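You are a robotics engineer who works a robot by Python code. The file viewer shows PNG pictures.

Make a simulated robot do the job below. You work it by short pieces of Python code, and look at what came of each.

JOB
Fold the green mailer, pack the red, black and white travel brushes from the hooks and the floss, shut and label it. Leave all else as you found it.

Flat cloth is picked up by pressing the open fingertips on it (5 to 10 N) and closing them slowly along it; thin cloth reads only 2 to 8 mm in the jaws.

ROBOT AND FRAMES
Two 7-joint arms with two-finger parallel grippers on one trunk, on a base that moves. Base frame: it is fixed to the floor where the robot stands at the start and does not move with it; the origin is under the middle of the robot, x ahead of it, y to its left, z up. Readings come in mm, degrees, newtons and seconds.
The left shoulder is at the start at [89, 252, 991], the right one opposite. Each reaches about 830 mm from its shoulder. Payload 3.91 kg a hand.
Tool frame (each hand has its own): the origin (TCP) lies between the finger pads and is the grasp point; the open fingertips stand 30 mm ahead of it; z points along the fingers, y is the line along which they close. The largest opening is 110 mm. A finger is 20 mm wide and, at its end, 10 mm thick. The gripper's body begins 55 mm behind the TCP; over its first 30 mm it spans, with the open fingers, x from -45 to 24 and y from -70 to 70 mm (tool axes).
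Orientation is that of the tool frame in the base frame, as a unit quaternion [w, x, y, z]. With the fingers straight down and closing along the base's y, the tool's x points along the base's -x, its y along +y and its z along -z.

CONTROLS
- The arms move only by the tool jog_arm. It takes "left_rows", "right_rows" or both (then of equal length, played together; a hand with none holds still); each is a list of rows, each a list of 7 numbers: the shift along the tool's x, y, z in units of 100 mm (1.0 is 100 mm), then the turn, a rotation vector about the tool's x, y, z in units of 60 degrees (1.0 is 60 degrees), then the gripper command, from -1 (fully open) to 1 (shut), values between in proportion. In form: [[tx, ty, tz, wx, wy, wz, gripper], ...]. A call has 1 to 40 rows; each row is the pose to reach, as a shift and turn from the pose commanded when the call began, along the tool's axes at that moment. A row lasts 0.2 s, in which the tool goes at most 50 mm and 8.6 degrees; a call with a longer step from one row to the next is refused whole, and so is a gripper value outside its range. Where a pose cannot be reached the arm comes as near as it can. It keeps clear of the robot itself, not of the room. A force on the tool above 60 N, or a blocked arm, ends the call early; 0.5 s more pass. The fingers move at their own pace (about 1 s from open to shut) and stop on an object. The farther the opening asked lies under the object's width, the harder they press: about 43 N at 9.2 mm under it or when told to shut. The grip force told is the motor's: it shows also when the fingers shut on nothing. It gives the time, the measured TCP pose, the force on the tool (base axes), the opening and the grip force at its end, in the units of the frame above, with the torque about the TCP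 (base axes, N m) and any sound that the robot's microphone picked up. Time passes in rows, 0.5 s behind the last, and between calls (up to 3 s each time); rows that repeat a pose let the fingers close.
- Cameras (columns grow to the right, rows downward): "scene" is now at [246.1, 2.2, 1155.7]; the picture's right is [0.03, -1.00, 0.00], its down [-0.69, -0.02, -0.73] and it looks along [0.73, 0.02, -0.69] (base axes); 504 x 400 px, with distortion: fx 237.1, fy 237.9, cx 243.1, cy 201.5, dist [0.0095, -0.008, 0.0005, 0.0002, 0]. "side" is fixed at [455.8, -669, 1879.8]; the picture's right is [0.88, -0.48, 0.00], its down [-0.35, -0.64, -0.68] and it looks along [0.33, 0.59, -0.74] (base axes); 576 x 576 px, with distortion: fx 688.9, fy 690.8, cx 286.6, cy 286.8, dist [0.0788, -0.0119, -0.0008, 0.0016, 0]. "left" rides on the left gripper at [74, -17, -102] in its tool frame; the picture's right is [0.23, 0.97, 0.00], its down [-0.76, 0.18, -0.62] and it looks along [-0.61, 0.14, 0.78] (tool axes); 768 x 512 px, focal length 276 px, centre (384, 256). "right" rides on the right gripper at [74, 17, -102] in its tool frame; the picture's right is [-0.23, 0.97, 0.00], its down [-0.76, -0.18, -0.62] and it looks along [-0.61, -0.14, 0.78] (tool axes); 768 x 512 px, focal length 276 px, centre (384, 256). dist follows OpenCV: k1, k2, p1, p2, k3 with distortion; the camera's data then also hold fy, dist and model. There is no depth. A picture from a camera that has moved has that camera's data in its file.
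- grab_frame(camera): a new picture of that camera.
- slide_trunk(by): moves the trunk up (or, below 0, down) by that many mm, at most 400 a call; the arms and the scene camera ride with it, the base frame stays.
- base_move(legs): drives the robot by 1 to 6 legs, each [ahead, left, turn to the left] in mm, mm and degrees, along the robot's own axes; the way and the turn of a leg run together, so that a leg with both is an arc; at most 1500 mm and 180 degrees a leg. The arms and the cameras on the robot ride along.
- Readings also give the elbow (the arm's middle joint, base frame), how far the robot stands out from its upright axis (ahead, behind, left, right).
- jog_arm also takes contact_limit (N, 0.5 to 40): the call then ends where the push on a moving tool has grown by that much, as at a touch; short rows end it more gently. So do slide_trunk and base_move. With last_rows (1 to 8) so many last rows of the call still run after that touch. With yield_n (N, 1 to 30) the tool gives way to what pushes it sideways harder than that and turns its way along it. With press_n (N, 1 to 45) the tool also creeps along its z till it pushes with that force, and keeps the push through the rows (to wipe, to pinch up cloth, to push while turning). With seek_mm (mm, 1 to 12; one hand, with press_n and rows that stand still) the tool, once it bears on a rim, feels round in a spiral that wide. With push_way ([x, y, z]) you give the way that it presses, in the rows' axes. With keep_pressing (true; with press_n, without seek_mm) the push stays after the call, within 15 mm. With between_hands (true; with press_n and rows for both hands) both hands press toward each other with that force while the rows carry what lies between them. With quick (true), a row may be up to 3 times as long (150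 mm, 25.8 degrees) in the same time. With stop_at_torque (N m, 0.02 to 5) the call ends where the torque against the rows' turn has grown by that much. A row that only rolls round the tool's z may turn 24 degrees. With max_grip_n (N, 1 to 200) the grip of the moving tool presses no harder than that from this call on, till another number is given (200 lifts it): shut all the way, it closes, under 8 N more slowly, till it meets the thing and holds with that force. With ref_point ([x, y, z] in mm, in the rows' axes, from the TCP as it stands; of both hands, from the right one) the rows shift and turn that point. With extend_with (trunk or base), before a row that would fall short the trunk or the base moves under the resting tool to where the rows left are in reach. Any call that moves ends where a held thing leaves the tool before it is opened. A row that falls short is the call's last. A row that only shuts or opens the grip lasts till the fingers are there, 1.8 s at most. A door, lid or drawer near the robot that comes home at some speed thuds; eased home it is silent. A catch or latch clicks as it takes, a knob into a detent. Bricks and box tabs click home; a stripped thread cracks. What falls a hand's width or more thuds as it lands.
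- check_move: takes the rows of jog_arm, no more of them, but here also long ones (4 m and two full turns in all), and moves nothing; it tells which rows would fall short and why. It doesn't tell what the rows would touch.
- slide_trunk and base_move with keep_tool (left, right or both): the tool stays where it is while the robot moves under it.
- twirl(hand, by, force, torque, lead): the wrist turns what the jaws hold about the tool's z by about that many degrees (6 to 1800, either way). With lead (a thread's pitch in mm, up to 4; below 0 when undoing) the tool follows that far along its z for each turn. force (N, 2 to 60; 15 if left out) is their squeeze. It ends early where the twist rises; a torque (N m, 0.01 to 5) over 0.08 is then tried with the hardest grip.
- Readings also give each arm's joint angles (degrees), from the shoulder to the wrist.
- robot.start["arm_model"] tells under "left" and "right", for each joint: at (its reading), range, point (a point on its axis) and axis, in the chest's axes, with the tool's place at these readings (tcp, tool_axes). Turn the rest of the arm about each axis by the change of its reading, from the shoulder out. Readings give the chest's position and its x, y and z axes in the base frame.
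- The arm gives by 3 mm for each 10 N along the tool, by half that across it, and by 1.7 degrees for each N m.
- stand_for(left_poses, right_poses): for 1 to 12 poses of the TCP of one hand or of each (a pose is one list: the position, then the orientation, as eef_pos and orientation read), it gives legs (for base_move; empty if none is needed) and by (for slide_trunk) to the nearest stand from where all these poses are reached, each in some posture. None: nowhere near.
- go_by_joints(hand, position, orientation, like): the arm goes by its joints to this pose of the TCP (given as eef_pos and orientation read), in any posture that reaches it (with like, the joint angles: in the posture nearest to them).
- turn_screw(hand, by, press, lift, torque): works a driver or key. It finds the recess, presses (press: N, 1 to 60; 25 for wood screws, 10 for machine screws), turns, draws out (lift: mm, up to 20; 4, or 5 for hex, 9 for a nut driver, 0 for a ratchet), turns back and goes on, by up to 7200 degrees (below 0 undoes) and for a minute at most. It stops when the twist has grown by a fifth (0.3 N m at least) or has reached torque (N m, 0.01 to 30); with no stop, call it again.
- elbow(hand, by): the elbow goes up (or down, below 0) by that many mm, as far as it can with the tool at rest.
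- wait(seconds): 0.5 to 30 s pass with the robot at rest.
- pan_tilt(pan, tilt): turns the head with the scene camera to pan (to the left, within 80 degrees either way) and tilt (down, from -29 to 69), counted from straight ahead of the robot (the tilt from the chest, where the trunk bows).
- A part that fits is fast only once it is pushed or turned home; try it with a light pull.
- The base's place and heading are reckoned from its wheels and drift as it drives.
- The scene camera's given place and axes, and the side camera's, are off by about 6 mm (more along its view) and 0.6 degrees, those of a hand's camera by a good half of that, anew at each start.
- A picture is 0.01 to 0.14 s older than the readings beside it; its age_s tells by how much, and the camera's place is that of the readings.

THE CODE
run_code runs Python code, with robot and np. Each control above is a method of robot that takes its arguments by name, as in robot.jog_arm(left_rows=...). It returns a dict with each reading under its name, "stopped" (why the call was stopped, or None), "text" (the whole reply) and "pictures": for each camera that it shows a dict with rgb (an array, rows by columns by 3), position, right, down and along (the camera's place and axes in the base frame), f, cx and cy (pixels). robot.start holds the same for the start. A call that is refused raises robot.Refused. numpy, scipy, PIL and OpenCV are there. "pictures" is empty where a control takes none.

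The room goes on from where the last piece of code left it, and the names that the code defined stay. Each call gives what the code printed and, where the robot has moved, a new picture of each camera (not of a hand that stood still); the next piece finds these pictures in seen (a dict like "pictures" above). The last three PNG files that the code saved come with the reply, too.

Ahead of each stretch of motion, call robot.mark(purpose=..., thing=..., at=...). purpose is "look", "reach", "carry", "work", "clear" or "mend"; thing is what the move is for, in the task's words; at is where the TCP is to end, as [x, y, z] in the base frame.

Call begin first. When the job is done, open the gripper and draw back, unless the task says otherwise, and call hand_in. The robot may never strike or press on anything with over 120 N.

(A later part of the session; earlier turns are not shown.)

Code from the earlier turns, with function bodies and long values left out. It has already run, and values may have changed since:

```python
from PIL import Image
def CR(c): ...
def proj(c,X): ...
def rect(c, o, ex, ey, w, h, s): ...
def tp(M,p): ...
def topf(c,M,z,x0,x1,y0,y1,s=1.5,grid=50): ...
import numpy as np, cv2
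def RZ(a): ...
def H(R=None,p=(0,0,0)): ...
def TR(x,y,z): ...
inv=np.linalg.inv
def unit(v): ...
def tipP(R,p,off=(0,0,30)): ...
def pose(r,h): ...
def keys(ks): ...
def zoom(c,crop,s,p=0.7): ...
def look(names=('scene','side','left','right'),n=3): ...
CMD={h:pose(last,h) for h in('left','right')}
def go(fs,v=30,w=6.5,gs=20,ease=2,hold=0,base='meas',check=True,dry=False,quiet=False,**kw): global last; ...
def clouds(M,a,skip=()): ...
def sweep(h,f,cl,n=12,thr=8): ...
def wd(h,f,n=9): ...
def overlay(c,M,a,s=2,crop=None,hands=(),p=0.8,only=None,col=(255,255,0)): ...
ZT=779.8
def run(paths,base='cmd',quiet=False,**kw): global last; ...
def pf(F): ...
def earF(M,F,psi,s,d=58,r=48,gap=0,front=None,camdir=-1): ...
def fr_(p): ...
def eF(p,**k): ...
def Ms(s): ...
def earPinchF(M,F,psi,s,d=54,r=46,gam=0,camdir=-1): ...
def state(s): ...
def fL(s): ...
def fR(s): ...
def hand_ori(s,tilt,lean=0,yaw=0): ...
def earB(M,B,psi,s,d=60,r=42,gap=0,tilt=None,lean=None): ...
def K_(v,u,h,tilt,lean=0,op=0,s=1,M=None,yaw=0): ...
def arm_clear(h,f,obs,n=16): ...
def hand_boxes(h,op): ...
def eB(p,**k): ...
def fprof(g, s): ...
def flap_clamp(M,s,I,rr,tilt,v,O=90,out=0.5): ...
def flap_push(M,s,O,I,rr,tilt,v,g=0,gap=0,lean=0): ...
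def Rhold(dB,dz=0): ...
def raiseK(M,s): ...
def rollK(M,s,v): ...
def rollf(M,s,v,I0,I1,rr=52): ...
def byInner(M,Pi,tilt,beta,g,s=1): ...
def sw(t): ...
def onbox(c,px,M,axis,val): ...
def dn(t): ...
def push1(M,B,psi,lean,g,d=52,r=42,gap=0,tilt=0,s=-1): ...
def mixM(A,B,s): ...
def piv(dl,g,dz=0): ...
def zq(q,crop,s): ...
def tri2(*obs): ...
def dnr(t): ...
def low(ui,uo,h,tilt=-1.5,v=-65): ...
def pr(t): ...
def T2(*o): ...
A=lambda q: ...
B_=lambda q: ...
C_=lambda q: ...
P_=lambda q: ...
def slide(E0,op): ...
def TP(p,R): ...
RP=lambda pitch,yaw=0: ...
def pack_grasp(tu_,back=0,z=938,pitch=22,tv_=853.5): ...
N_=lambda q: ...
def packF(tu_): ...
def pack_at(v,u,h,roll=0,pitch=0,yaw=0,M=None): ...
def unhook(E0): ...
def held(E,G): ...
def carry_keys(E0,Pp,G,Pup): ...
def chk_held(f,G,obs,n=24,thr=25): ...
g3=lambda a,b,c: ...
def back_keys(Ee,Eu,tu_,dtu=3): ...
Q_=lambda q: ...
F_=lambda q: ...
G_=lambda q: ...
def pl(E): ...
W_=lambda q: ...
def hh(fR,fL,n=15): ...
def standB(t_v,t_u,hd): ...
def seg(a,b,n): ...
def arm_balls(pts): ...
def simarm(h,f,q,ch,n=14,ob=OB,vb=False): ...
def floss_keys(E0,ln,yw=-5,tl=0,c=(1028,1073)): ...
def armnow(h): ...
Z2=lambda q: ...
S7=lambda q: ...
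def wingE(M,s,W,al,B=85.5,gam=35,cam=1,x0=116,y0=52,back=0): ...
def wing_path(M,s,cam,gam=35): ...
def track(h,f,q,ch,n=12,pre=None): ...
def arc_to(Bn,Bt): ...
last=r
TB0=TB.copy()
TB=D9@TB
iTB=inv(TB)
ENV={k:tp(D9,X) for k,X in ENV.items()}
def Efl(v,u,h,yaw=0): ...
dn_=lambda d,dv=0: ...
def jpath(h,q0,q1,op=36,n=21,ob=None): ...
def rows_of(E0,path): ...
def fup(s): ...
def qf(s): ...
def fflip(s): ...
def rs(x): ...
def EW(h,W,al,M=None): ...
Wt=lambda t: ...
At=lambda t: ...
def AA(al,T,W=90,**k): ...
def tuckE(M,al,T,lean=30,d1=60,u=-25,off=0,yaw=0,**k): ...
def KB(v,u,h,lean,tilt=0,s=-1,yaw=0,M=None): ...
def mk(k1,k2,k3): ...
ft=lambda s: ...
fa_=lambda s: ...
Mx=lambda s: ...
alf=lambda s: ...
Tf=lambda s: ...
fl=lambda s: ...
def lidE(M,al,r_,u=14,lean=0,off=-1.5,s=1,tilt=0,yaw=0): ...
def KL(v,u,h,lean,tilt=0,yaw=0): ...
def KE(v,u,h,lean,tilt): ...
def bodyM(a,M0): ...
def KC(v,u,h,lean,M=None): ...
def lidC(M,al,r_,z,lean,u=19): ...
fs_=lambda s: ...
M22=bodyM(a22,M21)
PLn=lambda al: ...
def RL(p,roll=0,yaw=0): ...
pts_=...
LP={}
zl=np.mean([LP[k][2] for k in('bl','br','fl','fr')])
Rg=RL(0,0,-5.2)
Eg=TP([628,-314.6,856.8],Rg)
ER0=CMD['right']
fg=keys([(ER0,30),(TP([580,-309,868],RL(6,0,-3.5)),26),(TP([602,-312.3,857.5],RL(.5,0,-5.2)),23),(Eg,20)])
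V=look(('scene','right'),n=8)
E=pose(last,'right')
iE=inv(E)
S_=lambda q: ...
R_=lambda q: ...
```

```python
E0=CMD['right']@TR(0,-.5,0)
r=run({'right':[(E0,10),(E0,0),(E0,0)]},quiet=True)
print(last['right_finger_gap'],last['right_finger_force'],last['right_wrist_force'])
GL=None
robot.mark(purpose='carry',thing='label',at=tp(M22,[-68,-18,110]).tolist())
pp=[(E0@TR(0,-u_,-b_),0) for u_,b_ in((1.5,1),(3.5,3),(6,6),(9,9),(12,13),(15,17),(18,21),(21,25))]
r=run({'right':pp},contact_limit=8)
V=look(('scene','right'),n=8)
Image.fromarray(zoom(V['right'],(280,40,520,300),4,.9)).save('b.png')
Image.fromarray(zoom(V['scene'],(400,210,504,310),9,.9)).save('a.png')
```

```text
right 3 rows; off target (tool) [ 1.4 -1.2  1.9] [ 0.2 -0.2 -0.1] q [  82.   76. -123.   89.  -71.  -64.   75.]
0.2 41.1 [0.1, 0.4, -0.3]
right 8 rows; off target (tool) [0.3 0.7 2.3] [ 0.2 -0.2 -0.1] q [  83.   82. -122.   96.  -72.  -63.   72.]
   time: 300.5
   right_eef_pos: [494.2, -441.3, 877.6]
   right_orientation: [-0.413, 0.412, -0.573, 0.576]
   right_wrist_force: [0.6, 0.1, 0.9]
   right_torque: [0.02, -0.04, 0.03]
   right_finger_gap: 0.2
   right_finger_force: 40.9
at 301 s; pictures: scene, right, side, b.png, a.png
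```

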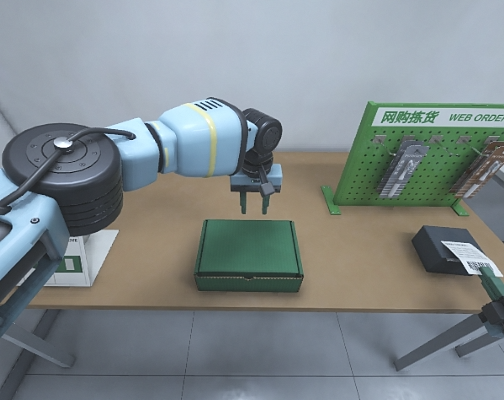

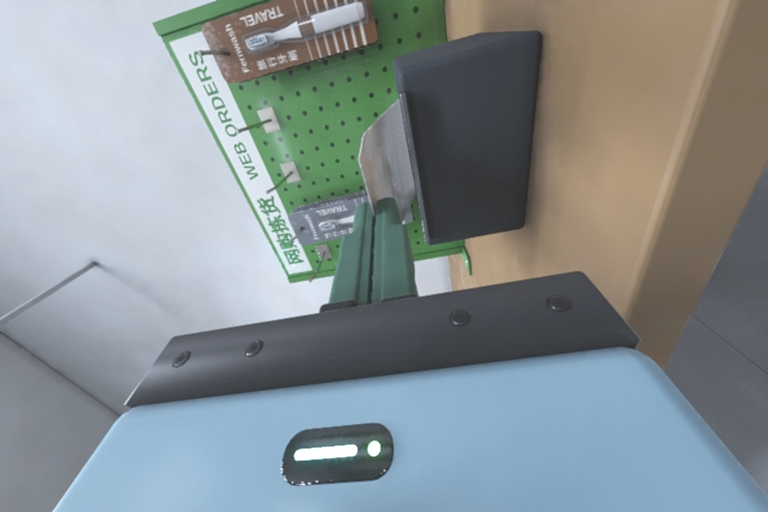

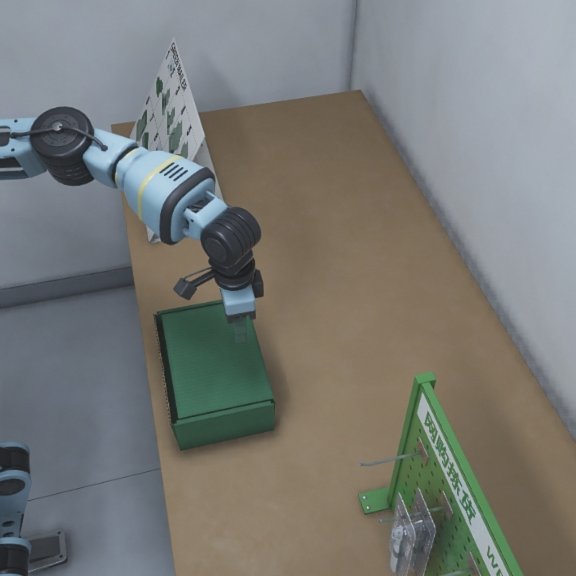

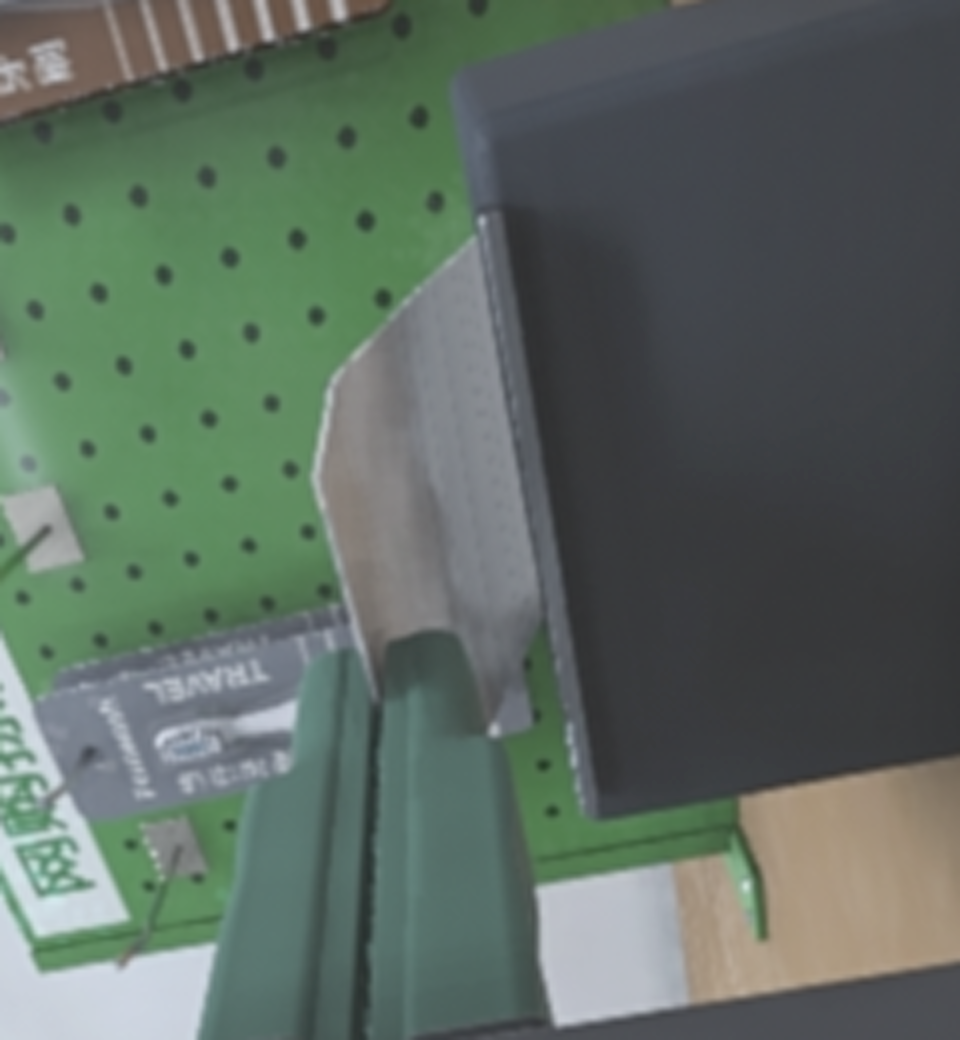

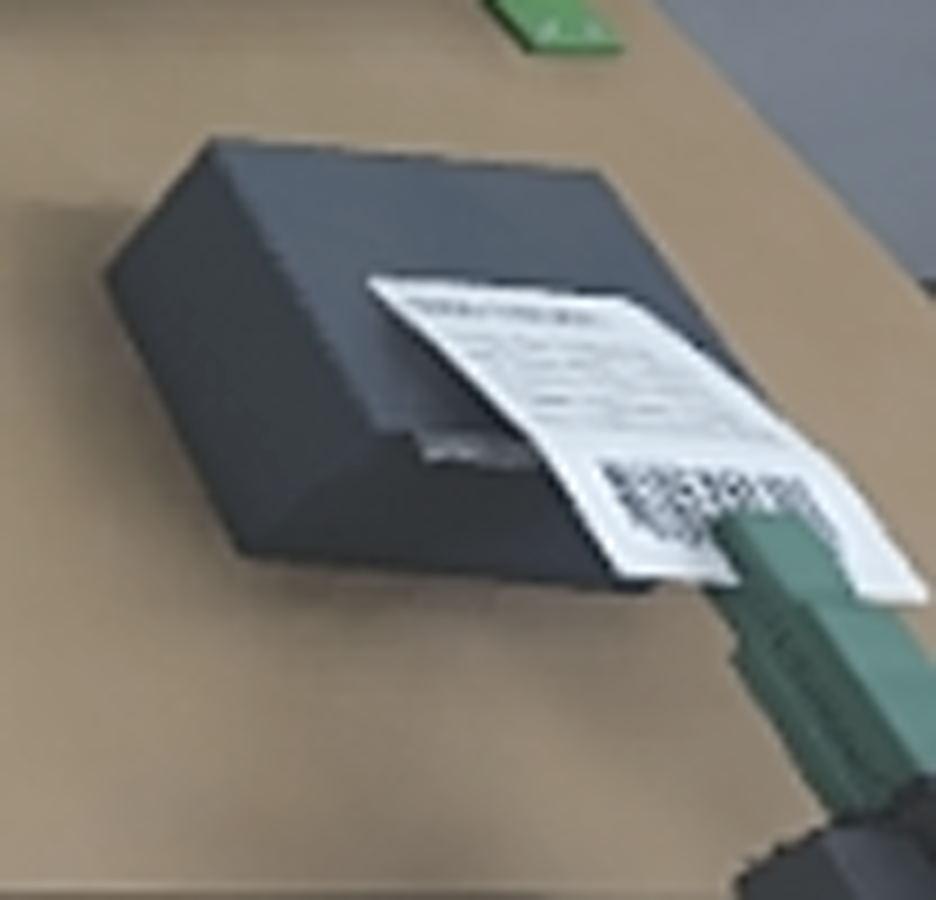

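```python
ER0=CMD['right']
fc1=keys([(ER0,0),(TP([596,-310,918],RL(0,0,-5)),0),(TP([600,-270,950],RL(0,0,-4)),0),(TP([612,-120,955],RL(0,0,-2)),0),(TP([620,-10,955],RL(0,0,0)),0)])
print(wd('right',fc1))
r=go({'right':fc1},v=24,w=4,ease=3,hold=2)
V=look(('scene','right','side','left'),n=8)
Image.fromarray(zoom(V['right'],(280,40,560,300),4,.9)).save('b.png')
c=V['scene'];q=proj(c,tp(pose(last,'right'),[0,0,70]))[0].astype(int);crS=(q[0]-50,q[1]-45,q[0]+50,q[1]+45);print(crS)
Image.fromarray(zoom(c,crS,10,.9)).save('a.png')
c=V['side'];q=proj(c,tp(pose(last,'right'),[0,0,70]))[0].astype(int);crD=(max(q[0]-70,0),q[1]-60,q[0]+70,min(q[1]+60,576));print(crD)
Image.fromarray(zoom(c,crD,8,.9)).save('c.png')
```

```text
[472. 440. 404. 381. 361. 345. 334. 329. 328.]
right 20 rows; off target (tool) [ 0.1 -1.3 -0.6] [ 0.3 -0.4  0.2] q [  84.   59. -113.  129.  -46.  -84.   24.]
   time: 304.6
   right_eef_pos: [578.6, -153.1, 956.3]
   right_orientation: [-0.441, 0.437, -0.554, 0.555]
   right_wrist_force: [0.2, 0.6, -0.5]
   right_mean force: [-0.26, 0.42, -0.14]
   right_torque: [0.0, 0.01, 0.0]
   right_finger_gap: 0.2
   right_finger_force: 40.3
(np.int64(305), np.int64(181), np.int64(405), np.int64(271))
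(np.int64(159), np.int64(387), np.int64(299), np.int64(507))
at 305 s; pictures: scene, right, side, b.png, a.png, c.png
```

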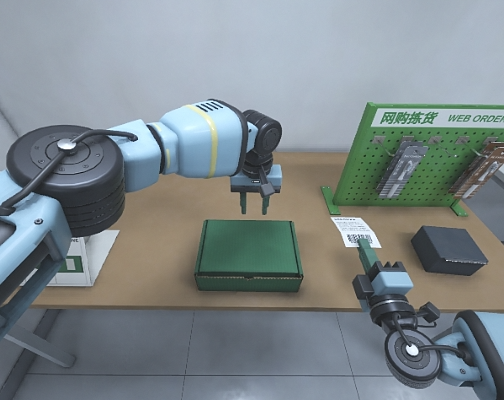

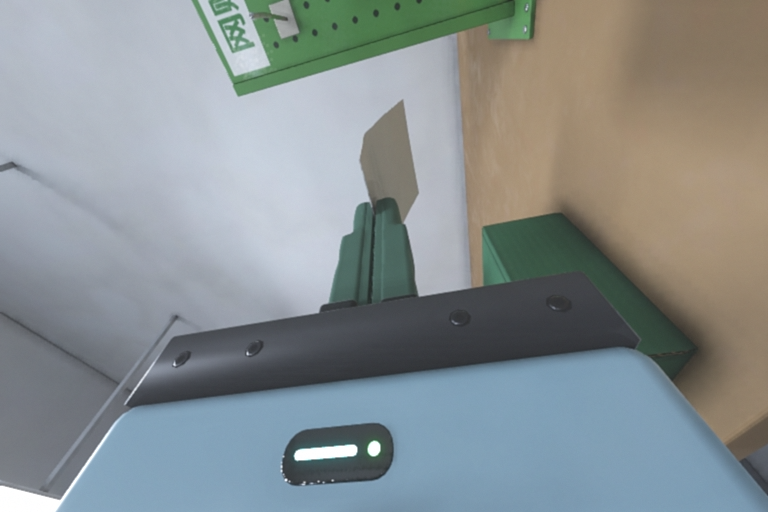

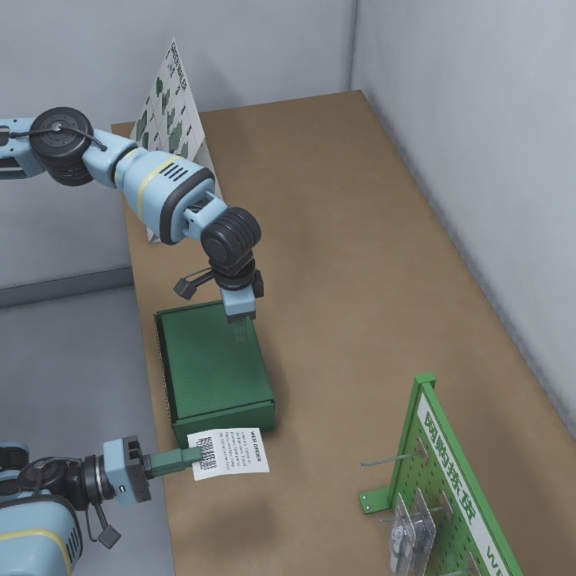

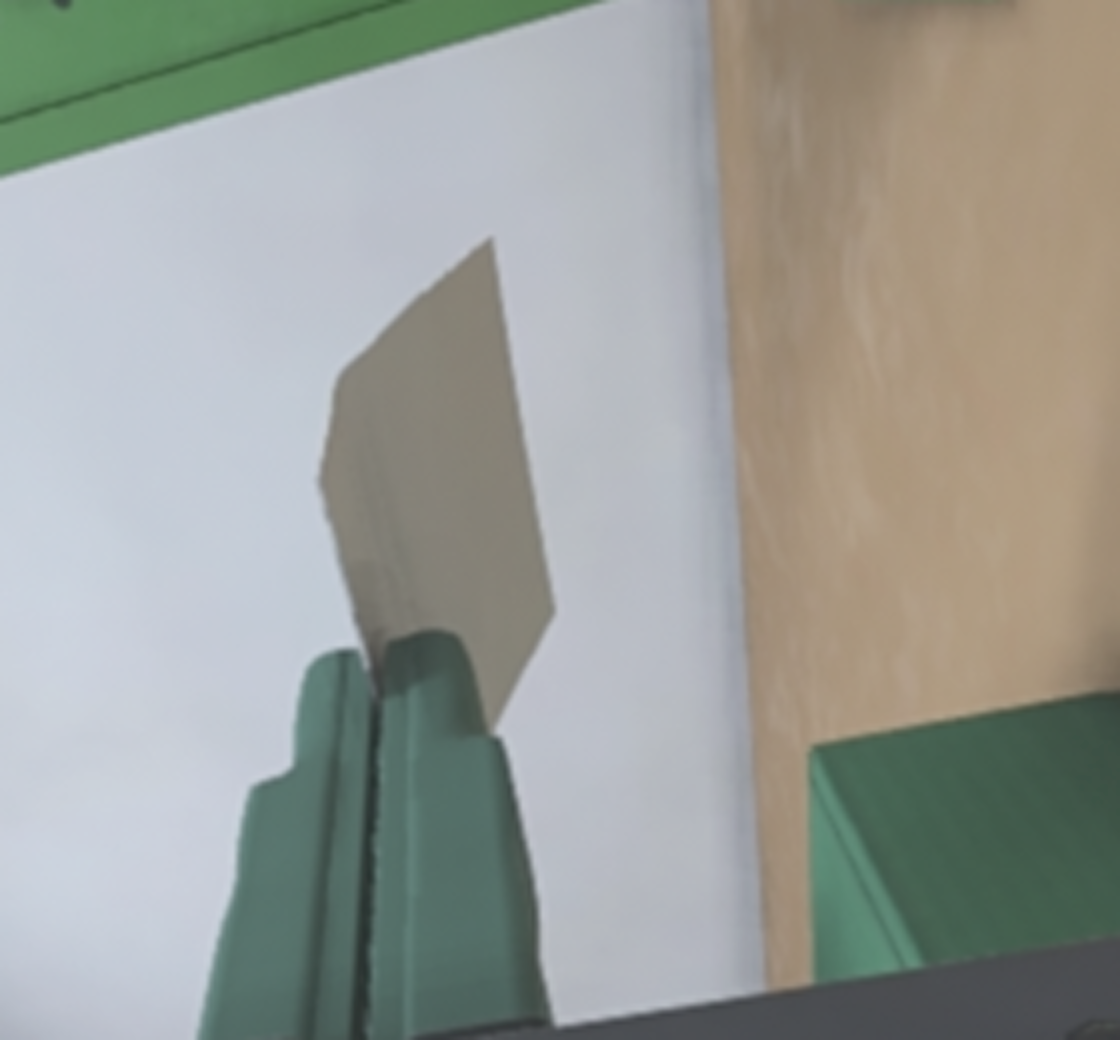

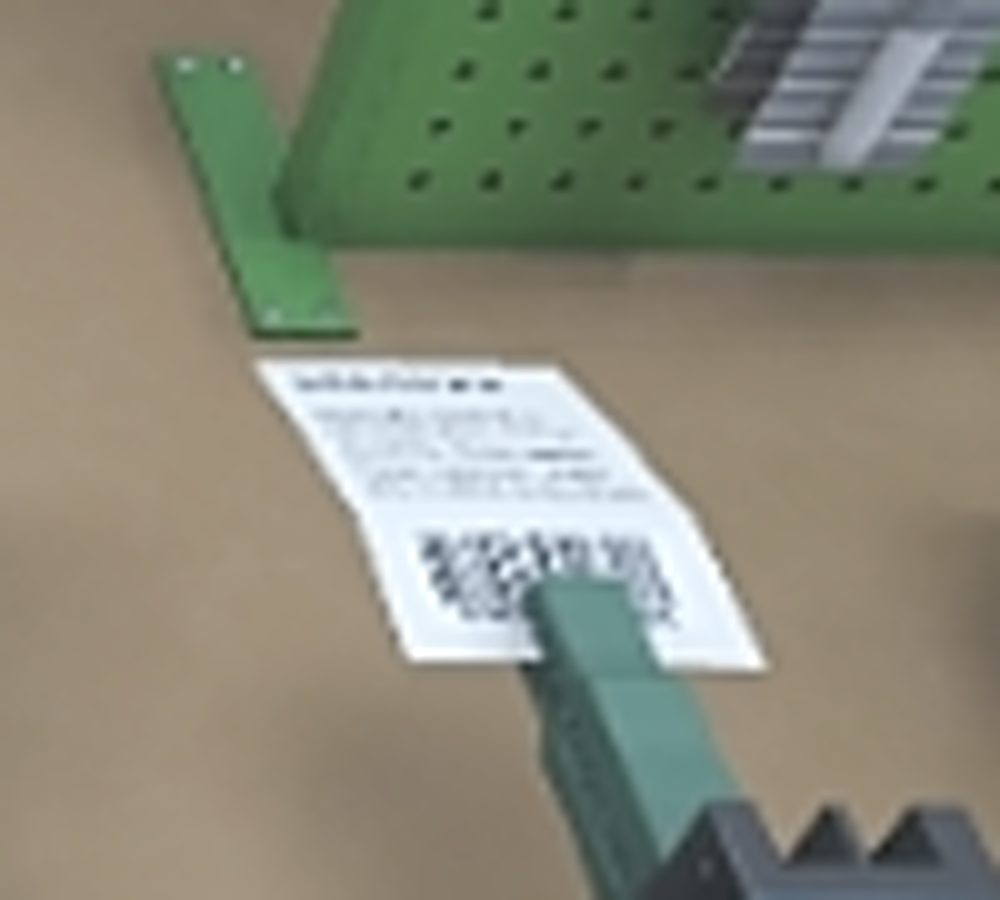

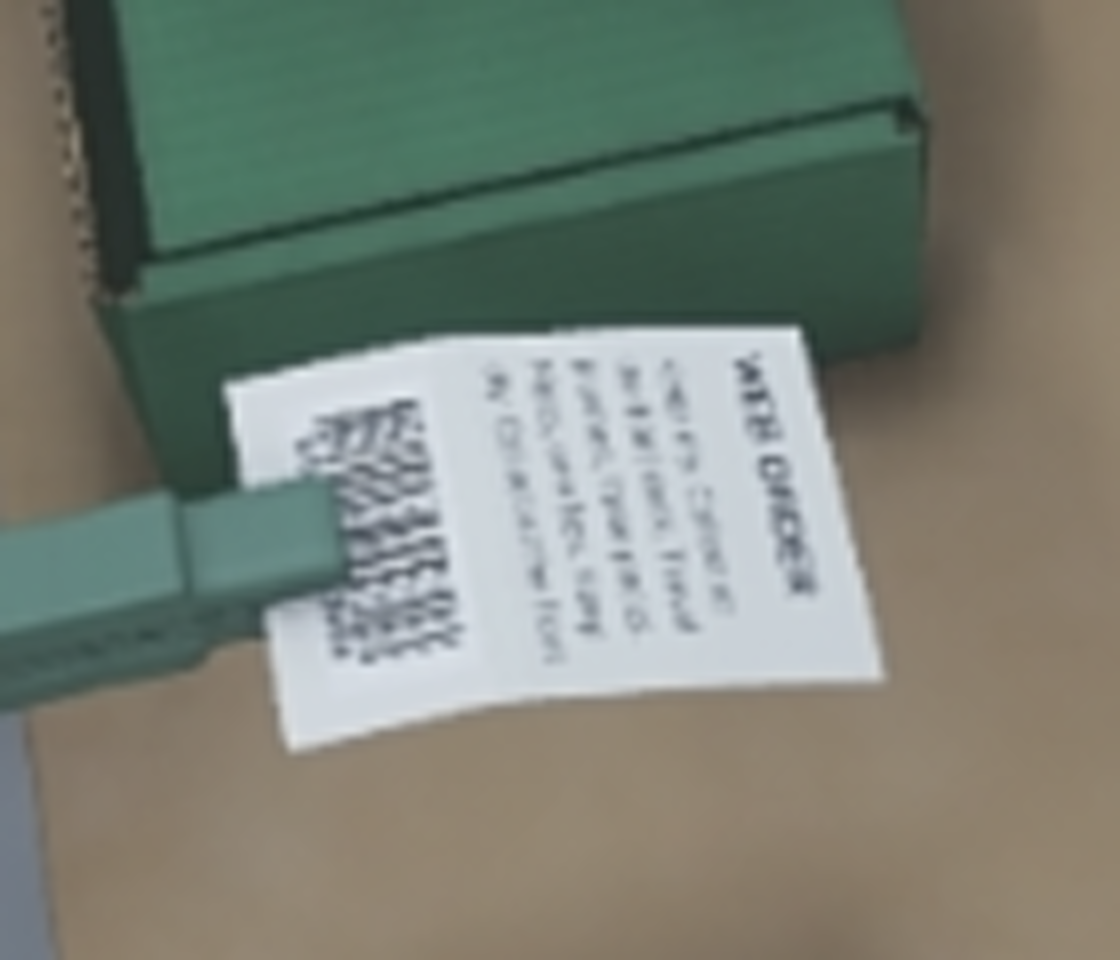

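```python
E=pose(last,'right');iE=inv(E)
S_=lambda q:(V['scene'],zq(q,crS,10));D_=lambda q:(V['side'],zq(q,crD,8));R_=lambda q:(V['right'],zq(q,(280,40),4))
ob_={'fl':[D_((223,384)),S_((410,661))],'fr':[D_((291,753)),S_((768,669)),R_((318,482))],'k1l':[D_((432,338)),S_((357,512))],'k1r':[D_((495,705)),S_((693,512)),R_((337,376))],'bl':[D_((799,326)),S_((253,359)),R_((555,610))],'br':[D_((885,681)),S_((557,367)),R_((492,236))]}
LT={}
for k,o in ob_.items():
    X,e=tri2(*o);LT[k]=tp(iE,X);print(k,LT[k].round(1),round(e,1),tp(iE,tri2(*o[1:])[0]).round(1) if len(o)>2 else '')
print(tp(iE,tri2(D_((335,510)),S_((580,578)))[0]).round(1),'upper tip')
found=[]
for k,v in list(globals().items()):
    if isinstance(v,dict):
        if 'rgb' in v and 'position' in v: found.append((k,v))
        else:
            for k2,v2 in v.items():
                if isinstance(v2,dict) and 'rgb' in v2 and 'position' in v2: found.append((f'{k}.{k2}',v2))
Xc=tp(TB0,[640,700,860]);res_=[]
for n,c in found:
    Y=CR(c)@(Xc-np.array(c['position']))
    if Y[2]>0:
        q=proj(c,Xc)[0]
        if 0<q[0]<c['rgb'].shape[1] and 0<q[1]<c['rgb'].shape[0]: res_.append((round(c['f']/Y[2],2),n,q.round()))
print(sorted(res_,key=lambda x:-x[0])[:15]);import os;print([f for f in os.listdir('.') if f.endswith('png')])
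```

```text
fl [-38.9  -0.5  11.9] 1.0 
fr [37.1  1.2 12. ] 1.4 [36.6  1.  12.7]
k1l [-38.6  -0.6  52. ] 1.3 
k1r [37.   0.4 51.4] 3.4 [36.4  0.4 54.9]
bl [-38.3  25.6 122.6] 1.2 [-38.6  25.7 123.6]
br [ 37.8  25.7 121.2] 2.0 [ 37.1  25.3 121.6]
[ -1.2 -10.8  27.4] upper tip
[(np.float64(0.84), 'Vpre.left', array([629., 201.])), (np.float64(0.76), 'P1.left', array([636., 318.])), (np.float64(0.69), 'Vs0.left', array([599.,  84.])), (np.float64(0.58), 'L0', array([557., 385.])), (np.float64(0.47), 'seen.right', array([504., 481.])), (np.float64(0.47), 'V.right', array([504., 481.])), (np.float64(0.44), 'seen.side', array([166., 201.])), (np.float64(0.44), 'c', array([166., 200.])), (np.float64(0.44), 'S1', array([166., 201.])), (np.float64(0.44), 'P1.side', array([166., 201.])), (np.float64(0.44), 'V.side', array([166., 200.])), (np.float64(0.44), 'Vold.side', array([164., 198.])), (np.float64(0.44), 'V1.side', array([164., 198.])), (np.float64(0.44), 'sd', array([164., 198.])), (np.float64(0.44), 'Vpre.side', array([164., 198.]))]
['a.png', 'c.png', 'scene.png', 'side.png', 'b.png']
at 305 s; pictures: none, as the robot has not moved
```

```python
F_d=dict(found)
ims=[]
for n in('Vpre.left','P1.left','Vs0.left','L0'):
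    ims.append(F_d[n]['rgb'])
Image.fromarray(np.vstack([np.hstack(ims[:2]),np.hstack(ims[2:])])).save('a.png')
```

```text
at 305 s; pictures: a.png
```

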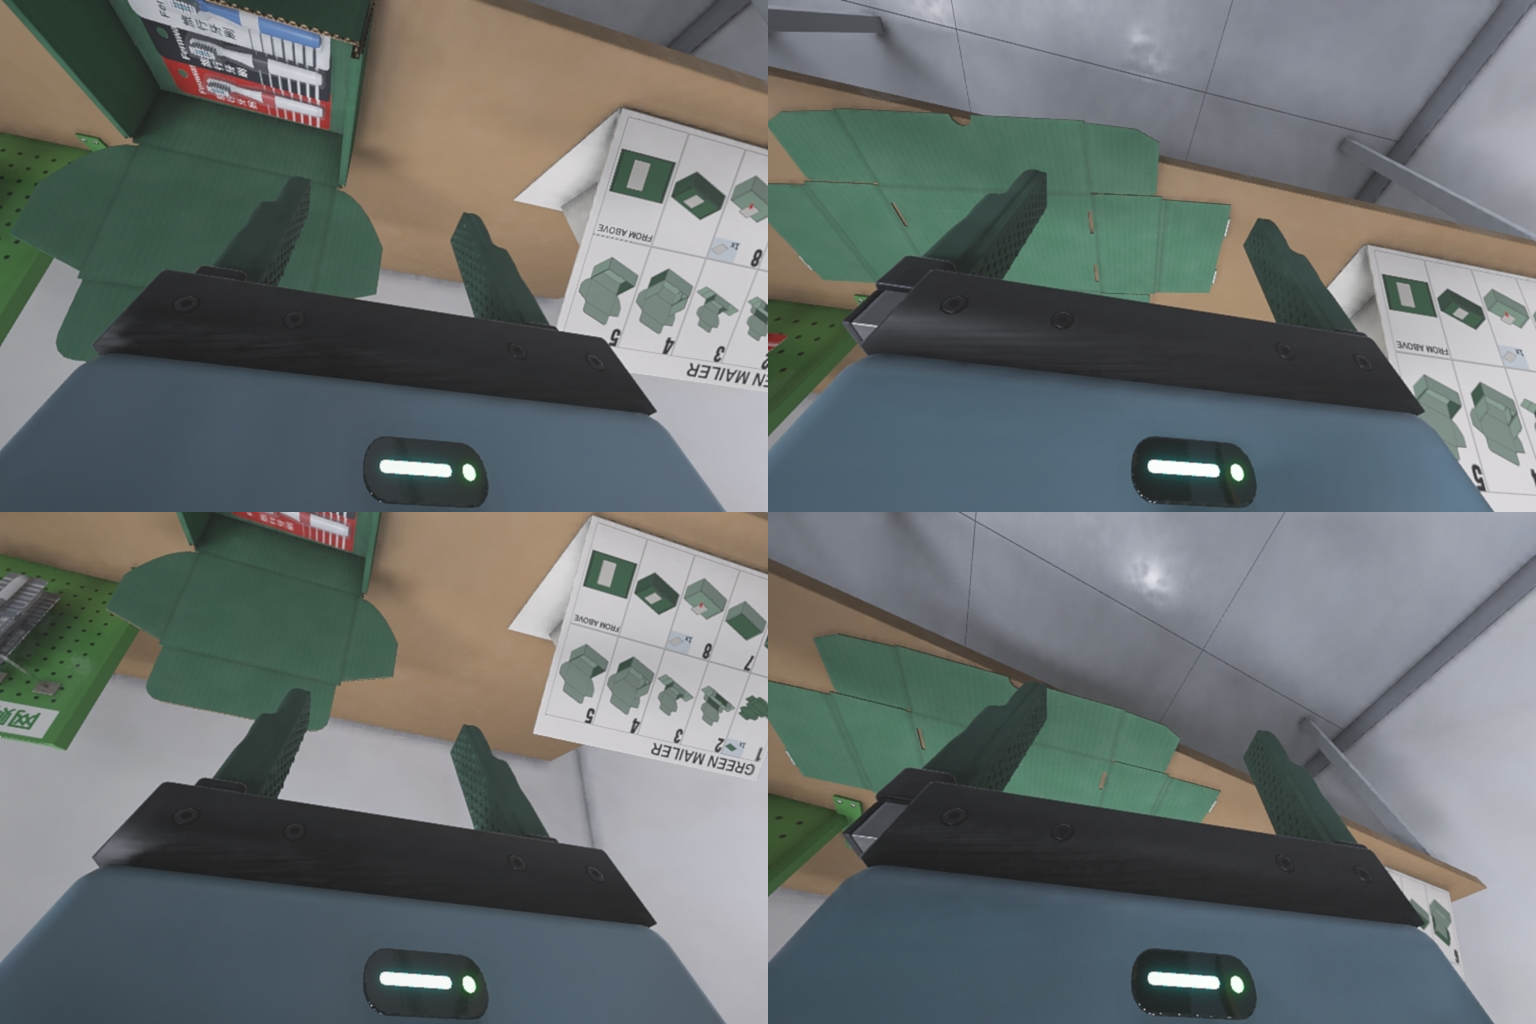

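```python
def cardrect(c,s=4,w=270,h=150):
    p0=tp(TB0,[586,650,782]);up=unit(tp(TB0,[690,650,1043])-p0);ex=-TB0[:3,1]
    return rect(c,p0+up*(h+5)-ex*(w-15),ex,-up,w,h,s)
ims=[cardrect(F_d[n],5) for n in('Vpre.left','P1.left')]
Image.fromarray(np.vstack(ims)).save('a.png')
Image.fromarray(zoom(F_d['Vpre.left'],(595,130,768,275),8,.8)[::-1,::-1]).save('b.png')
```

```text
at 305 s; pictures: a.png, b.png
```

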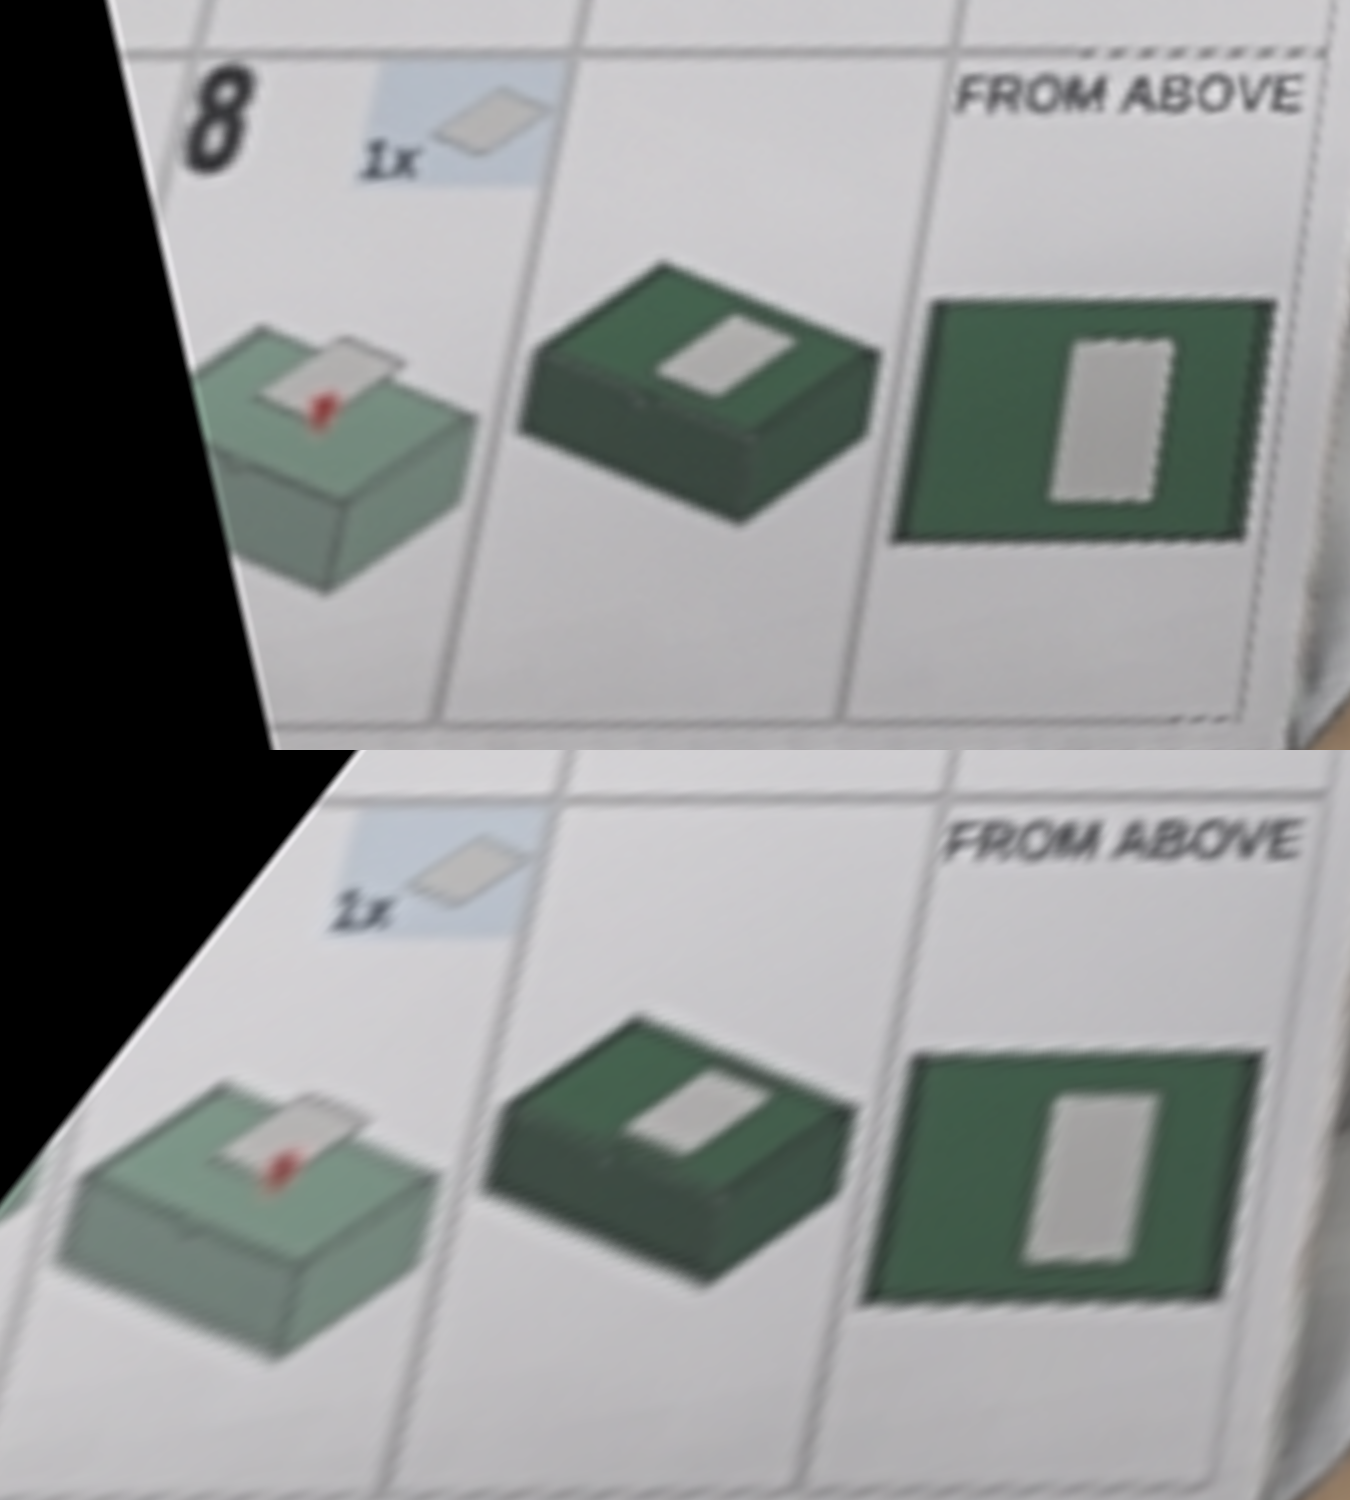

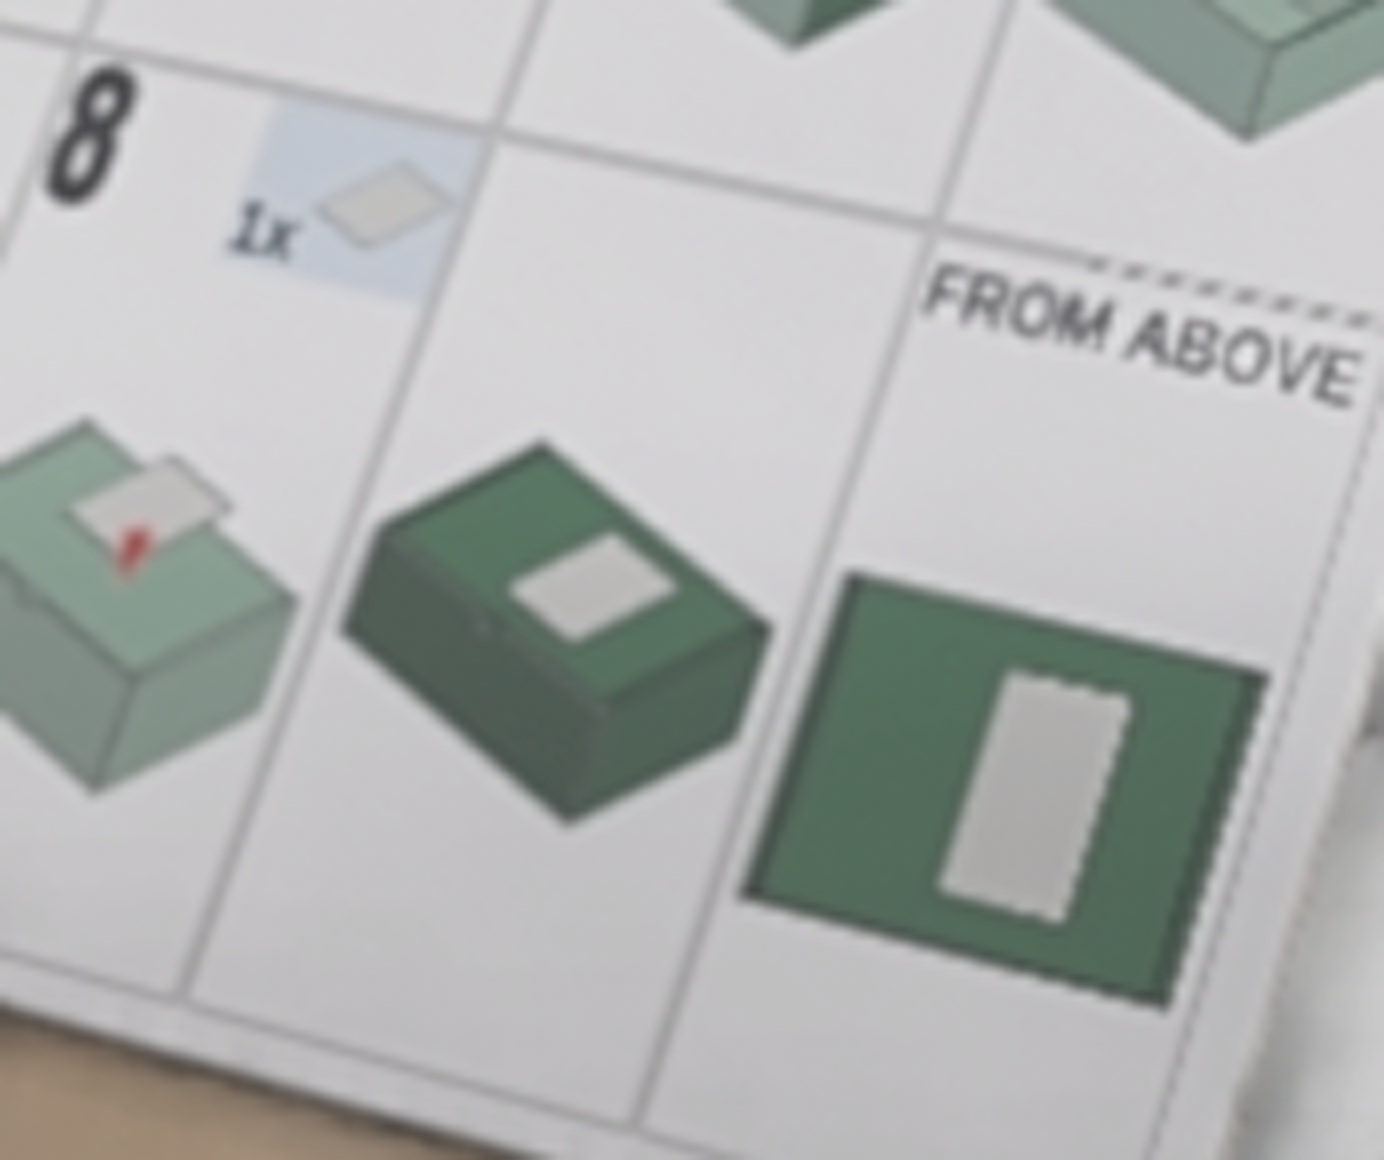

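```python
def tv_(c,M,z=86.3,s=3):
    im=topf(c,M,z,-105,105,-145,145,s=s,grid=0);im=(255*(im/255.)**.7).astype('u1')
    P=lambda v,u:(int((145-u)*s*16),int((105-v)*s*16))
    for v in(-85,85): cv2.line(im,P(v,-140),P(v,140),(255,255,0),1,cv2.LINE_AA,4)
    for u in(-127.8,127.8): cv2.line(im,P(-100,u),P(100,u),(255,255,0),1,cv2.LINE_AA,4)
    return im
Image.fromarray(np.vstack([np.hstack([tv_(V['left'],M22),tv_(V['scene'],M22)]),np.hstack([tv_(V['side'],M22),tv_(V['side'],M22,z=-1)])])).save('a.png')
```

```text
at 305 s; pictures: a.png
```

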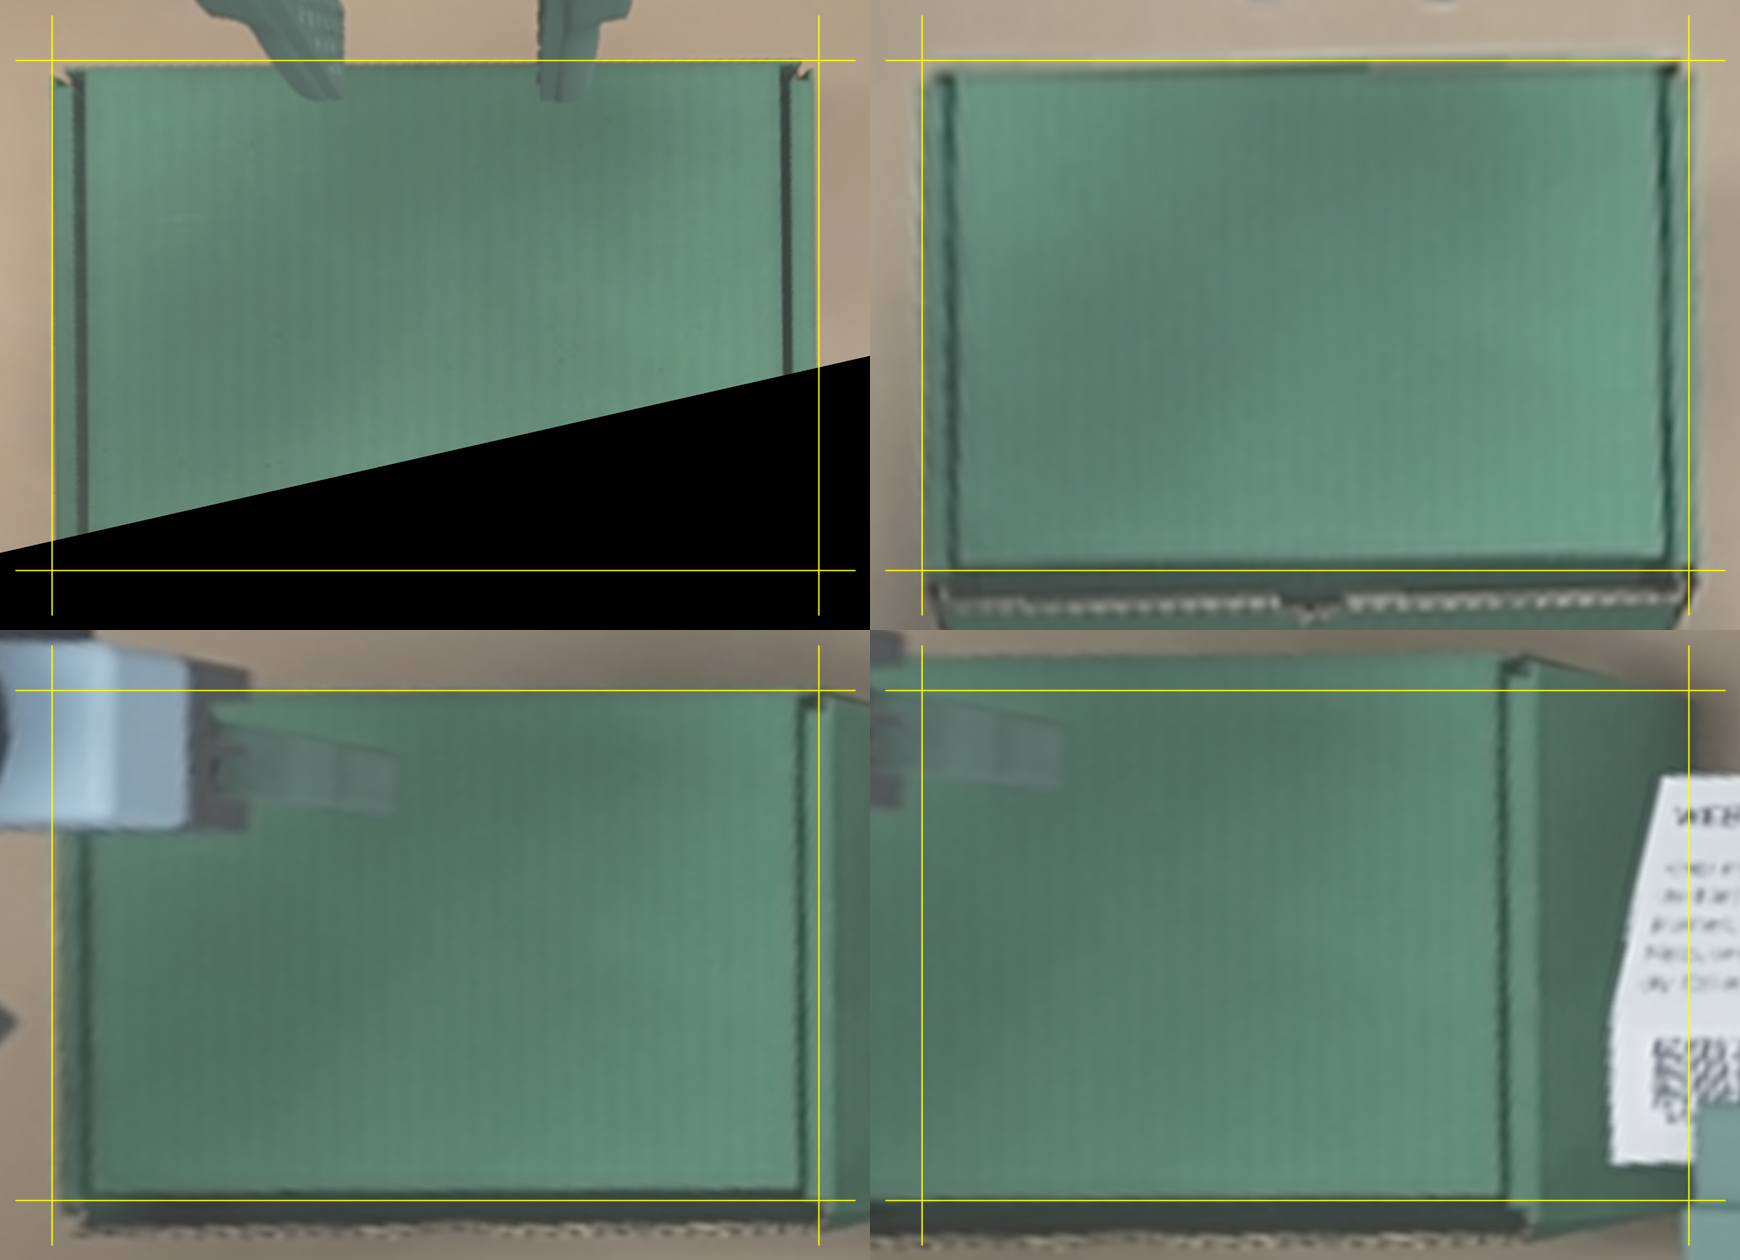

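```python
Mb=M22@TR(-.5,-.7,0)@H(RZ(.45))
def RB(v,u,h,p,yaw=0): return Mb@tipP(RL(p,0,yaw),[v,u,h])
def LB(v,u,h,lean=0): return Mb@tipP(hand_ori(1,0,lean),[v,u,h])
UL=-19.3;UR=UL-.8
ER0=CMD['right'];EL0=CMD['left']
fr2=keys([(ER0,0),(RB(-38,-130,158,4),0),(RB(-31,-45,140,8),0),(RB(-30,UR,133,9),0)])
fl2=keys([(EL0,40),(LB(43,UL,135),30)])
print(hh(fr2,fl2,n=5));sweep('right',fr2,{**clouds(Mb,AA(91,88)),'table':ENV['table']},n=8,thr=20)
r=go({'right':fr2,'left':fl2},v=20,w=4,ease=3,hold=2)
V=look(n=8)
print(np.round(inv(Mb)@pose(last,'right')@TR(0,0,30),2),np.round(inv(Mb)@pose(last,'left')@TR(0,0,30),2))
Image.fromarray(zoom(V['right'],(280,40,560,300),4,.9)).save('b.png')
Image.fromarray(zoom(V['side'],(140,290,290,440),7,.9)).save('c.png')
Image.fromarray(zoom(V['scene'],(195,200,315,300),9,.9)).save('a.png')
```

```text
[190, 139, 99, 69, 62]
right 17 rows; off target (tool) [-0.4 -0.5  1.2] [ 0.5 -0.1 -0.2] q [  79.   18. -104.  110.  -26.  -98.   11.]
left 17 rows; off target (tool) [-1.2  1.6  1.2] [0.1 0.1 0.4] q [ 113.   -6. -110.   46.  106.  -77.   50.]
   time: 308.1
   left_eef_pos: [754.8, 40.2, 944.7]
   left_orientation: [-0.001, 0.122, 0.993, -0.001]
   left_wrist_force: [0.1, -0.7, 0.2]
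   left_mean force: [0.12, 0.42, 0.25]
   left_torque: [-0.04, -0.02, 0.03]
   left_finger_gap: 29.7
   left_finger_force: 0.1
   right_eef_pos: [654.6, 62.3, 918.9]
   right_orientation: [0.403, -0.47, 0.594, -0.513]
   right_wrist_force: [0.2, -0.4, 0.3]
   right_mean force: [0.04, -0.13, -0.12]
   right_torque: [0.0, -0.02, 0.01]
   right_finger_gap: 0.2
   right_finger_force: 40.3
[[  0.   -0.1   1.  -28.7]
 [ -1.   -0.    0.  -19.7]
 [  0.   -1.   -0.1 133.5]
 [  0.    0.    0.    1. ]] [[ -1.    0.   -0.   44.1]
 [  0.    1.   -0.  -17.7]
 [  0.   -0.   -1.  133.8]
 [  0.    0.    0.    1. ]]
at 308 s; pictures: scene, right, left, side, b.png, c.png, a.png
```

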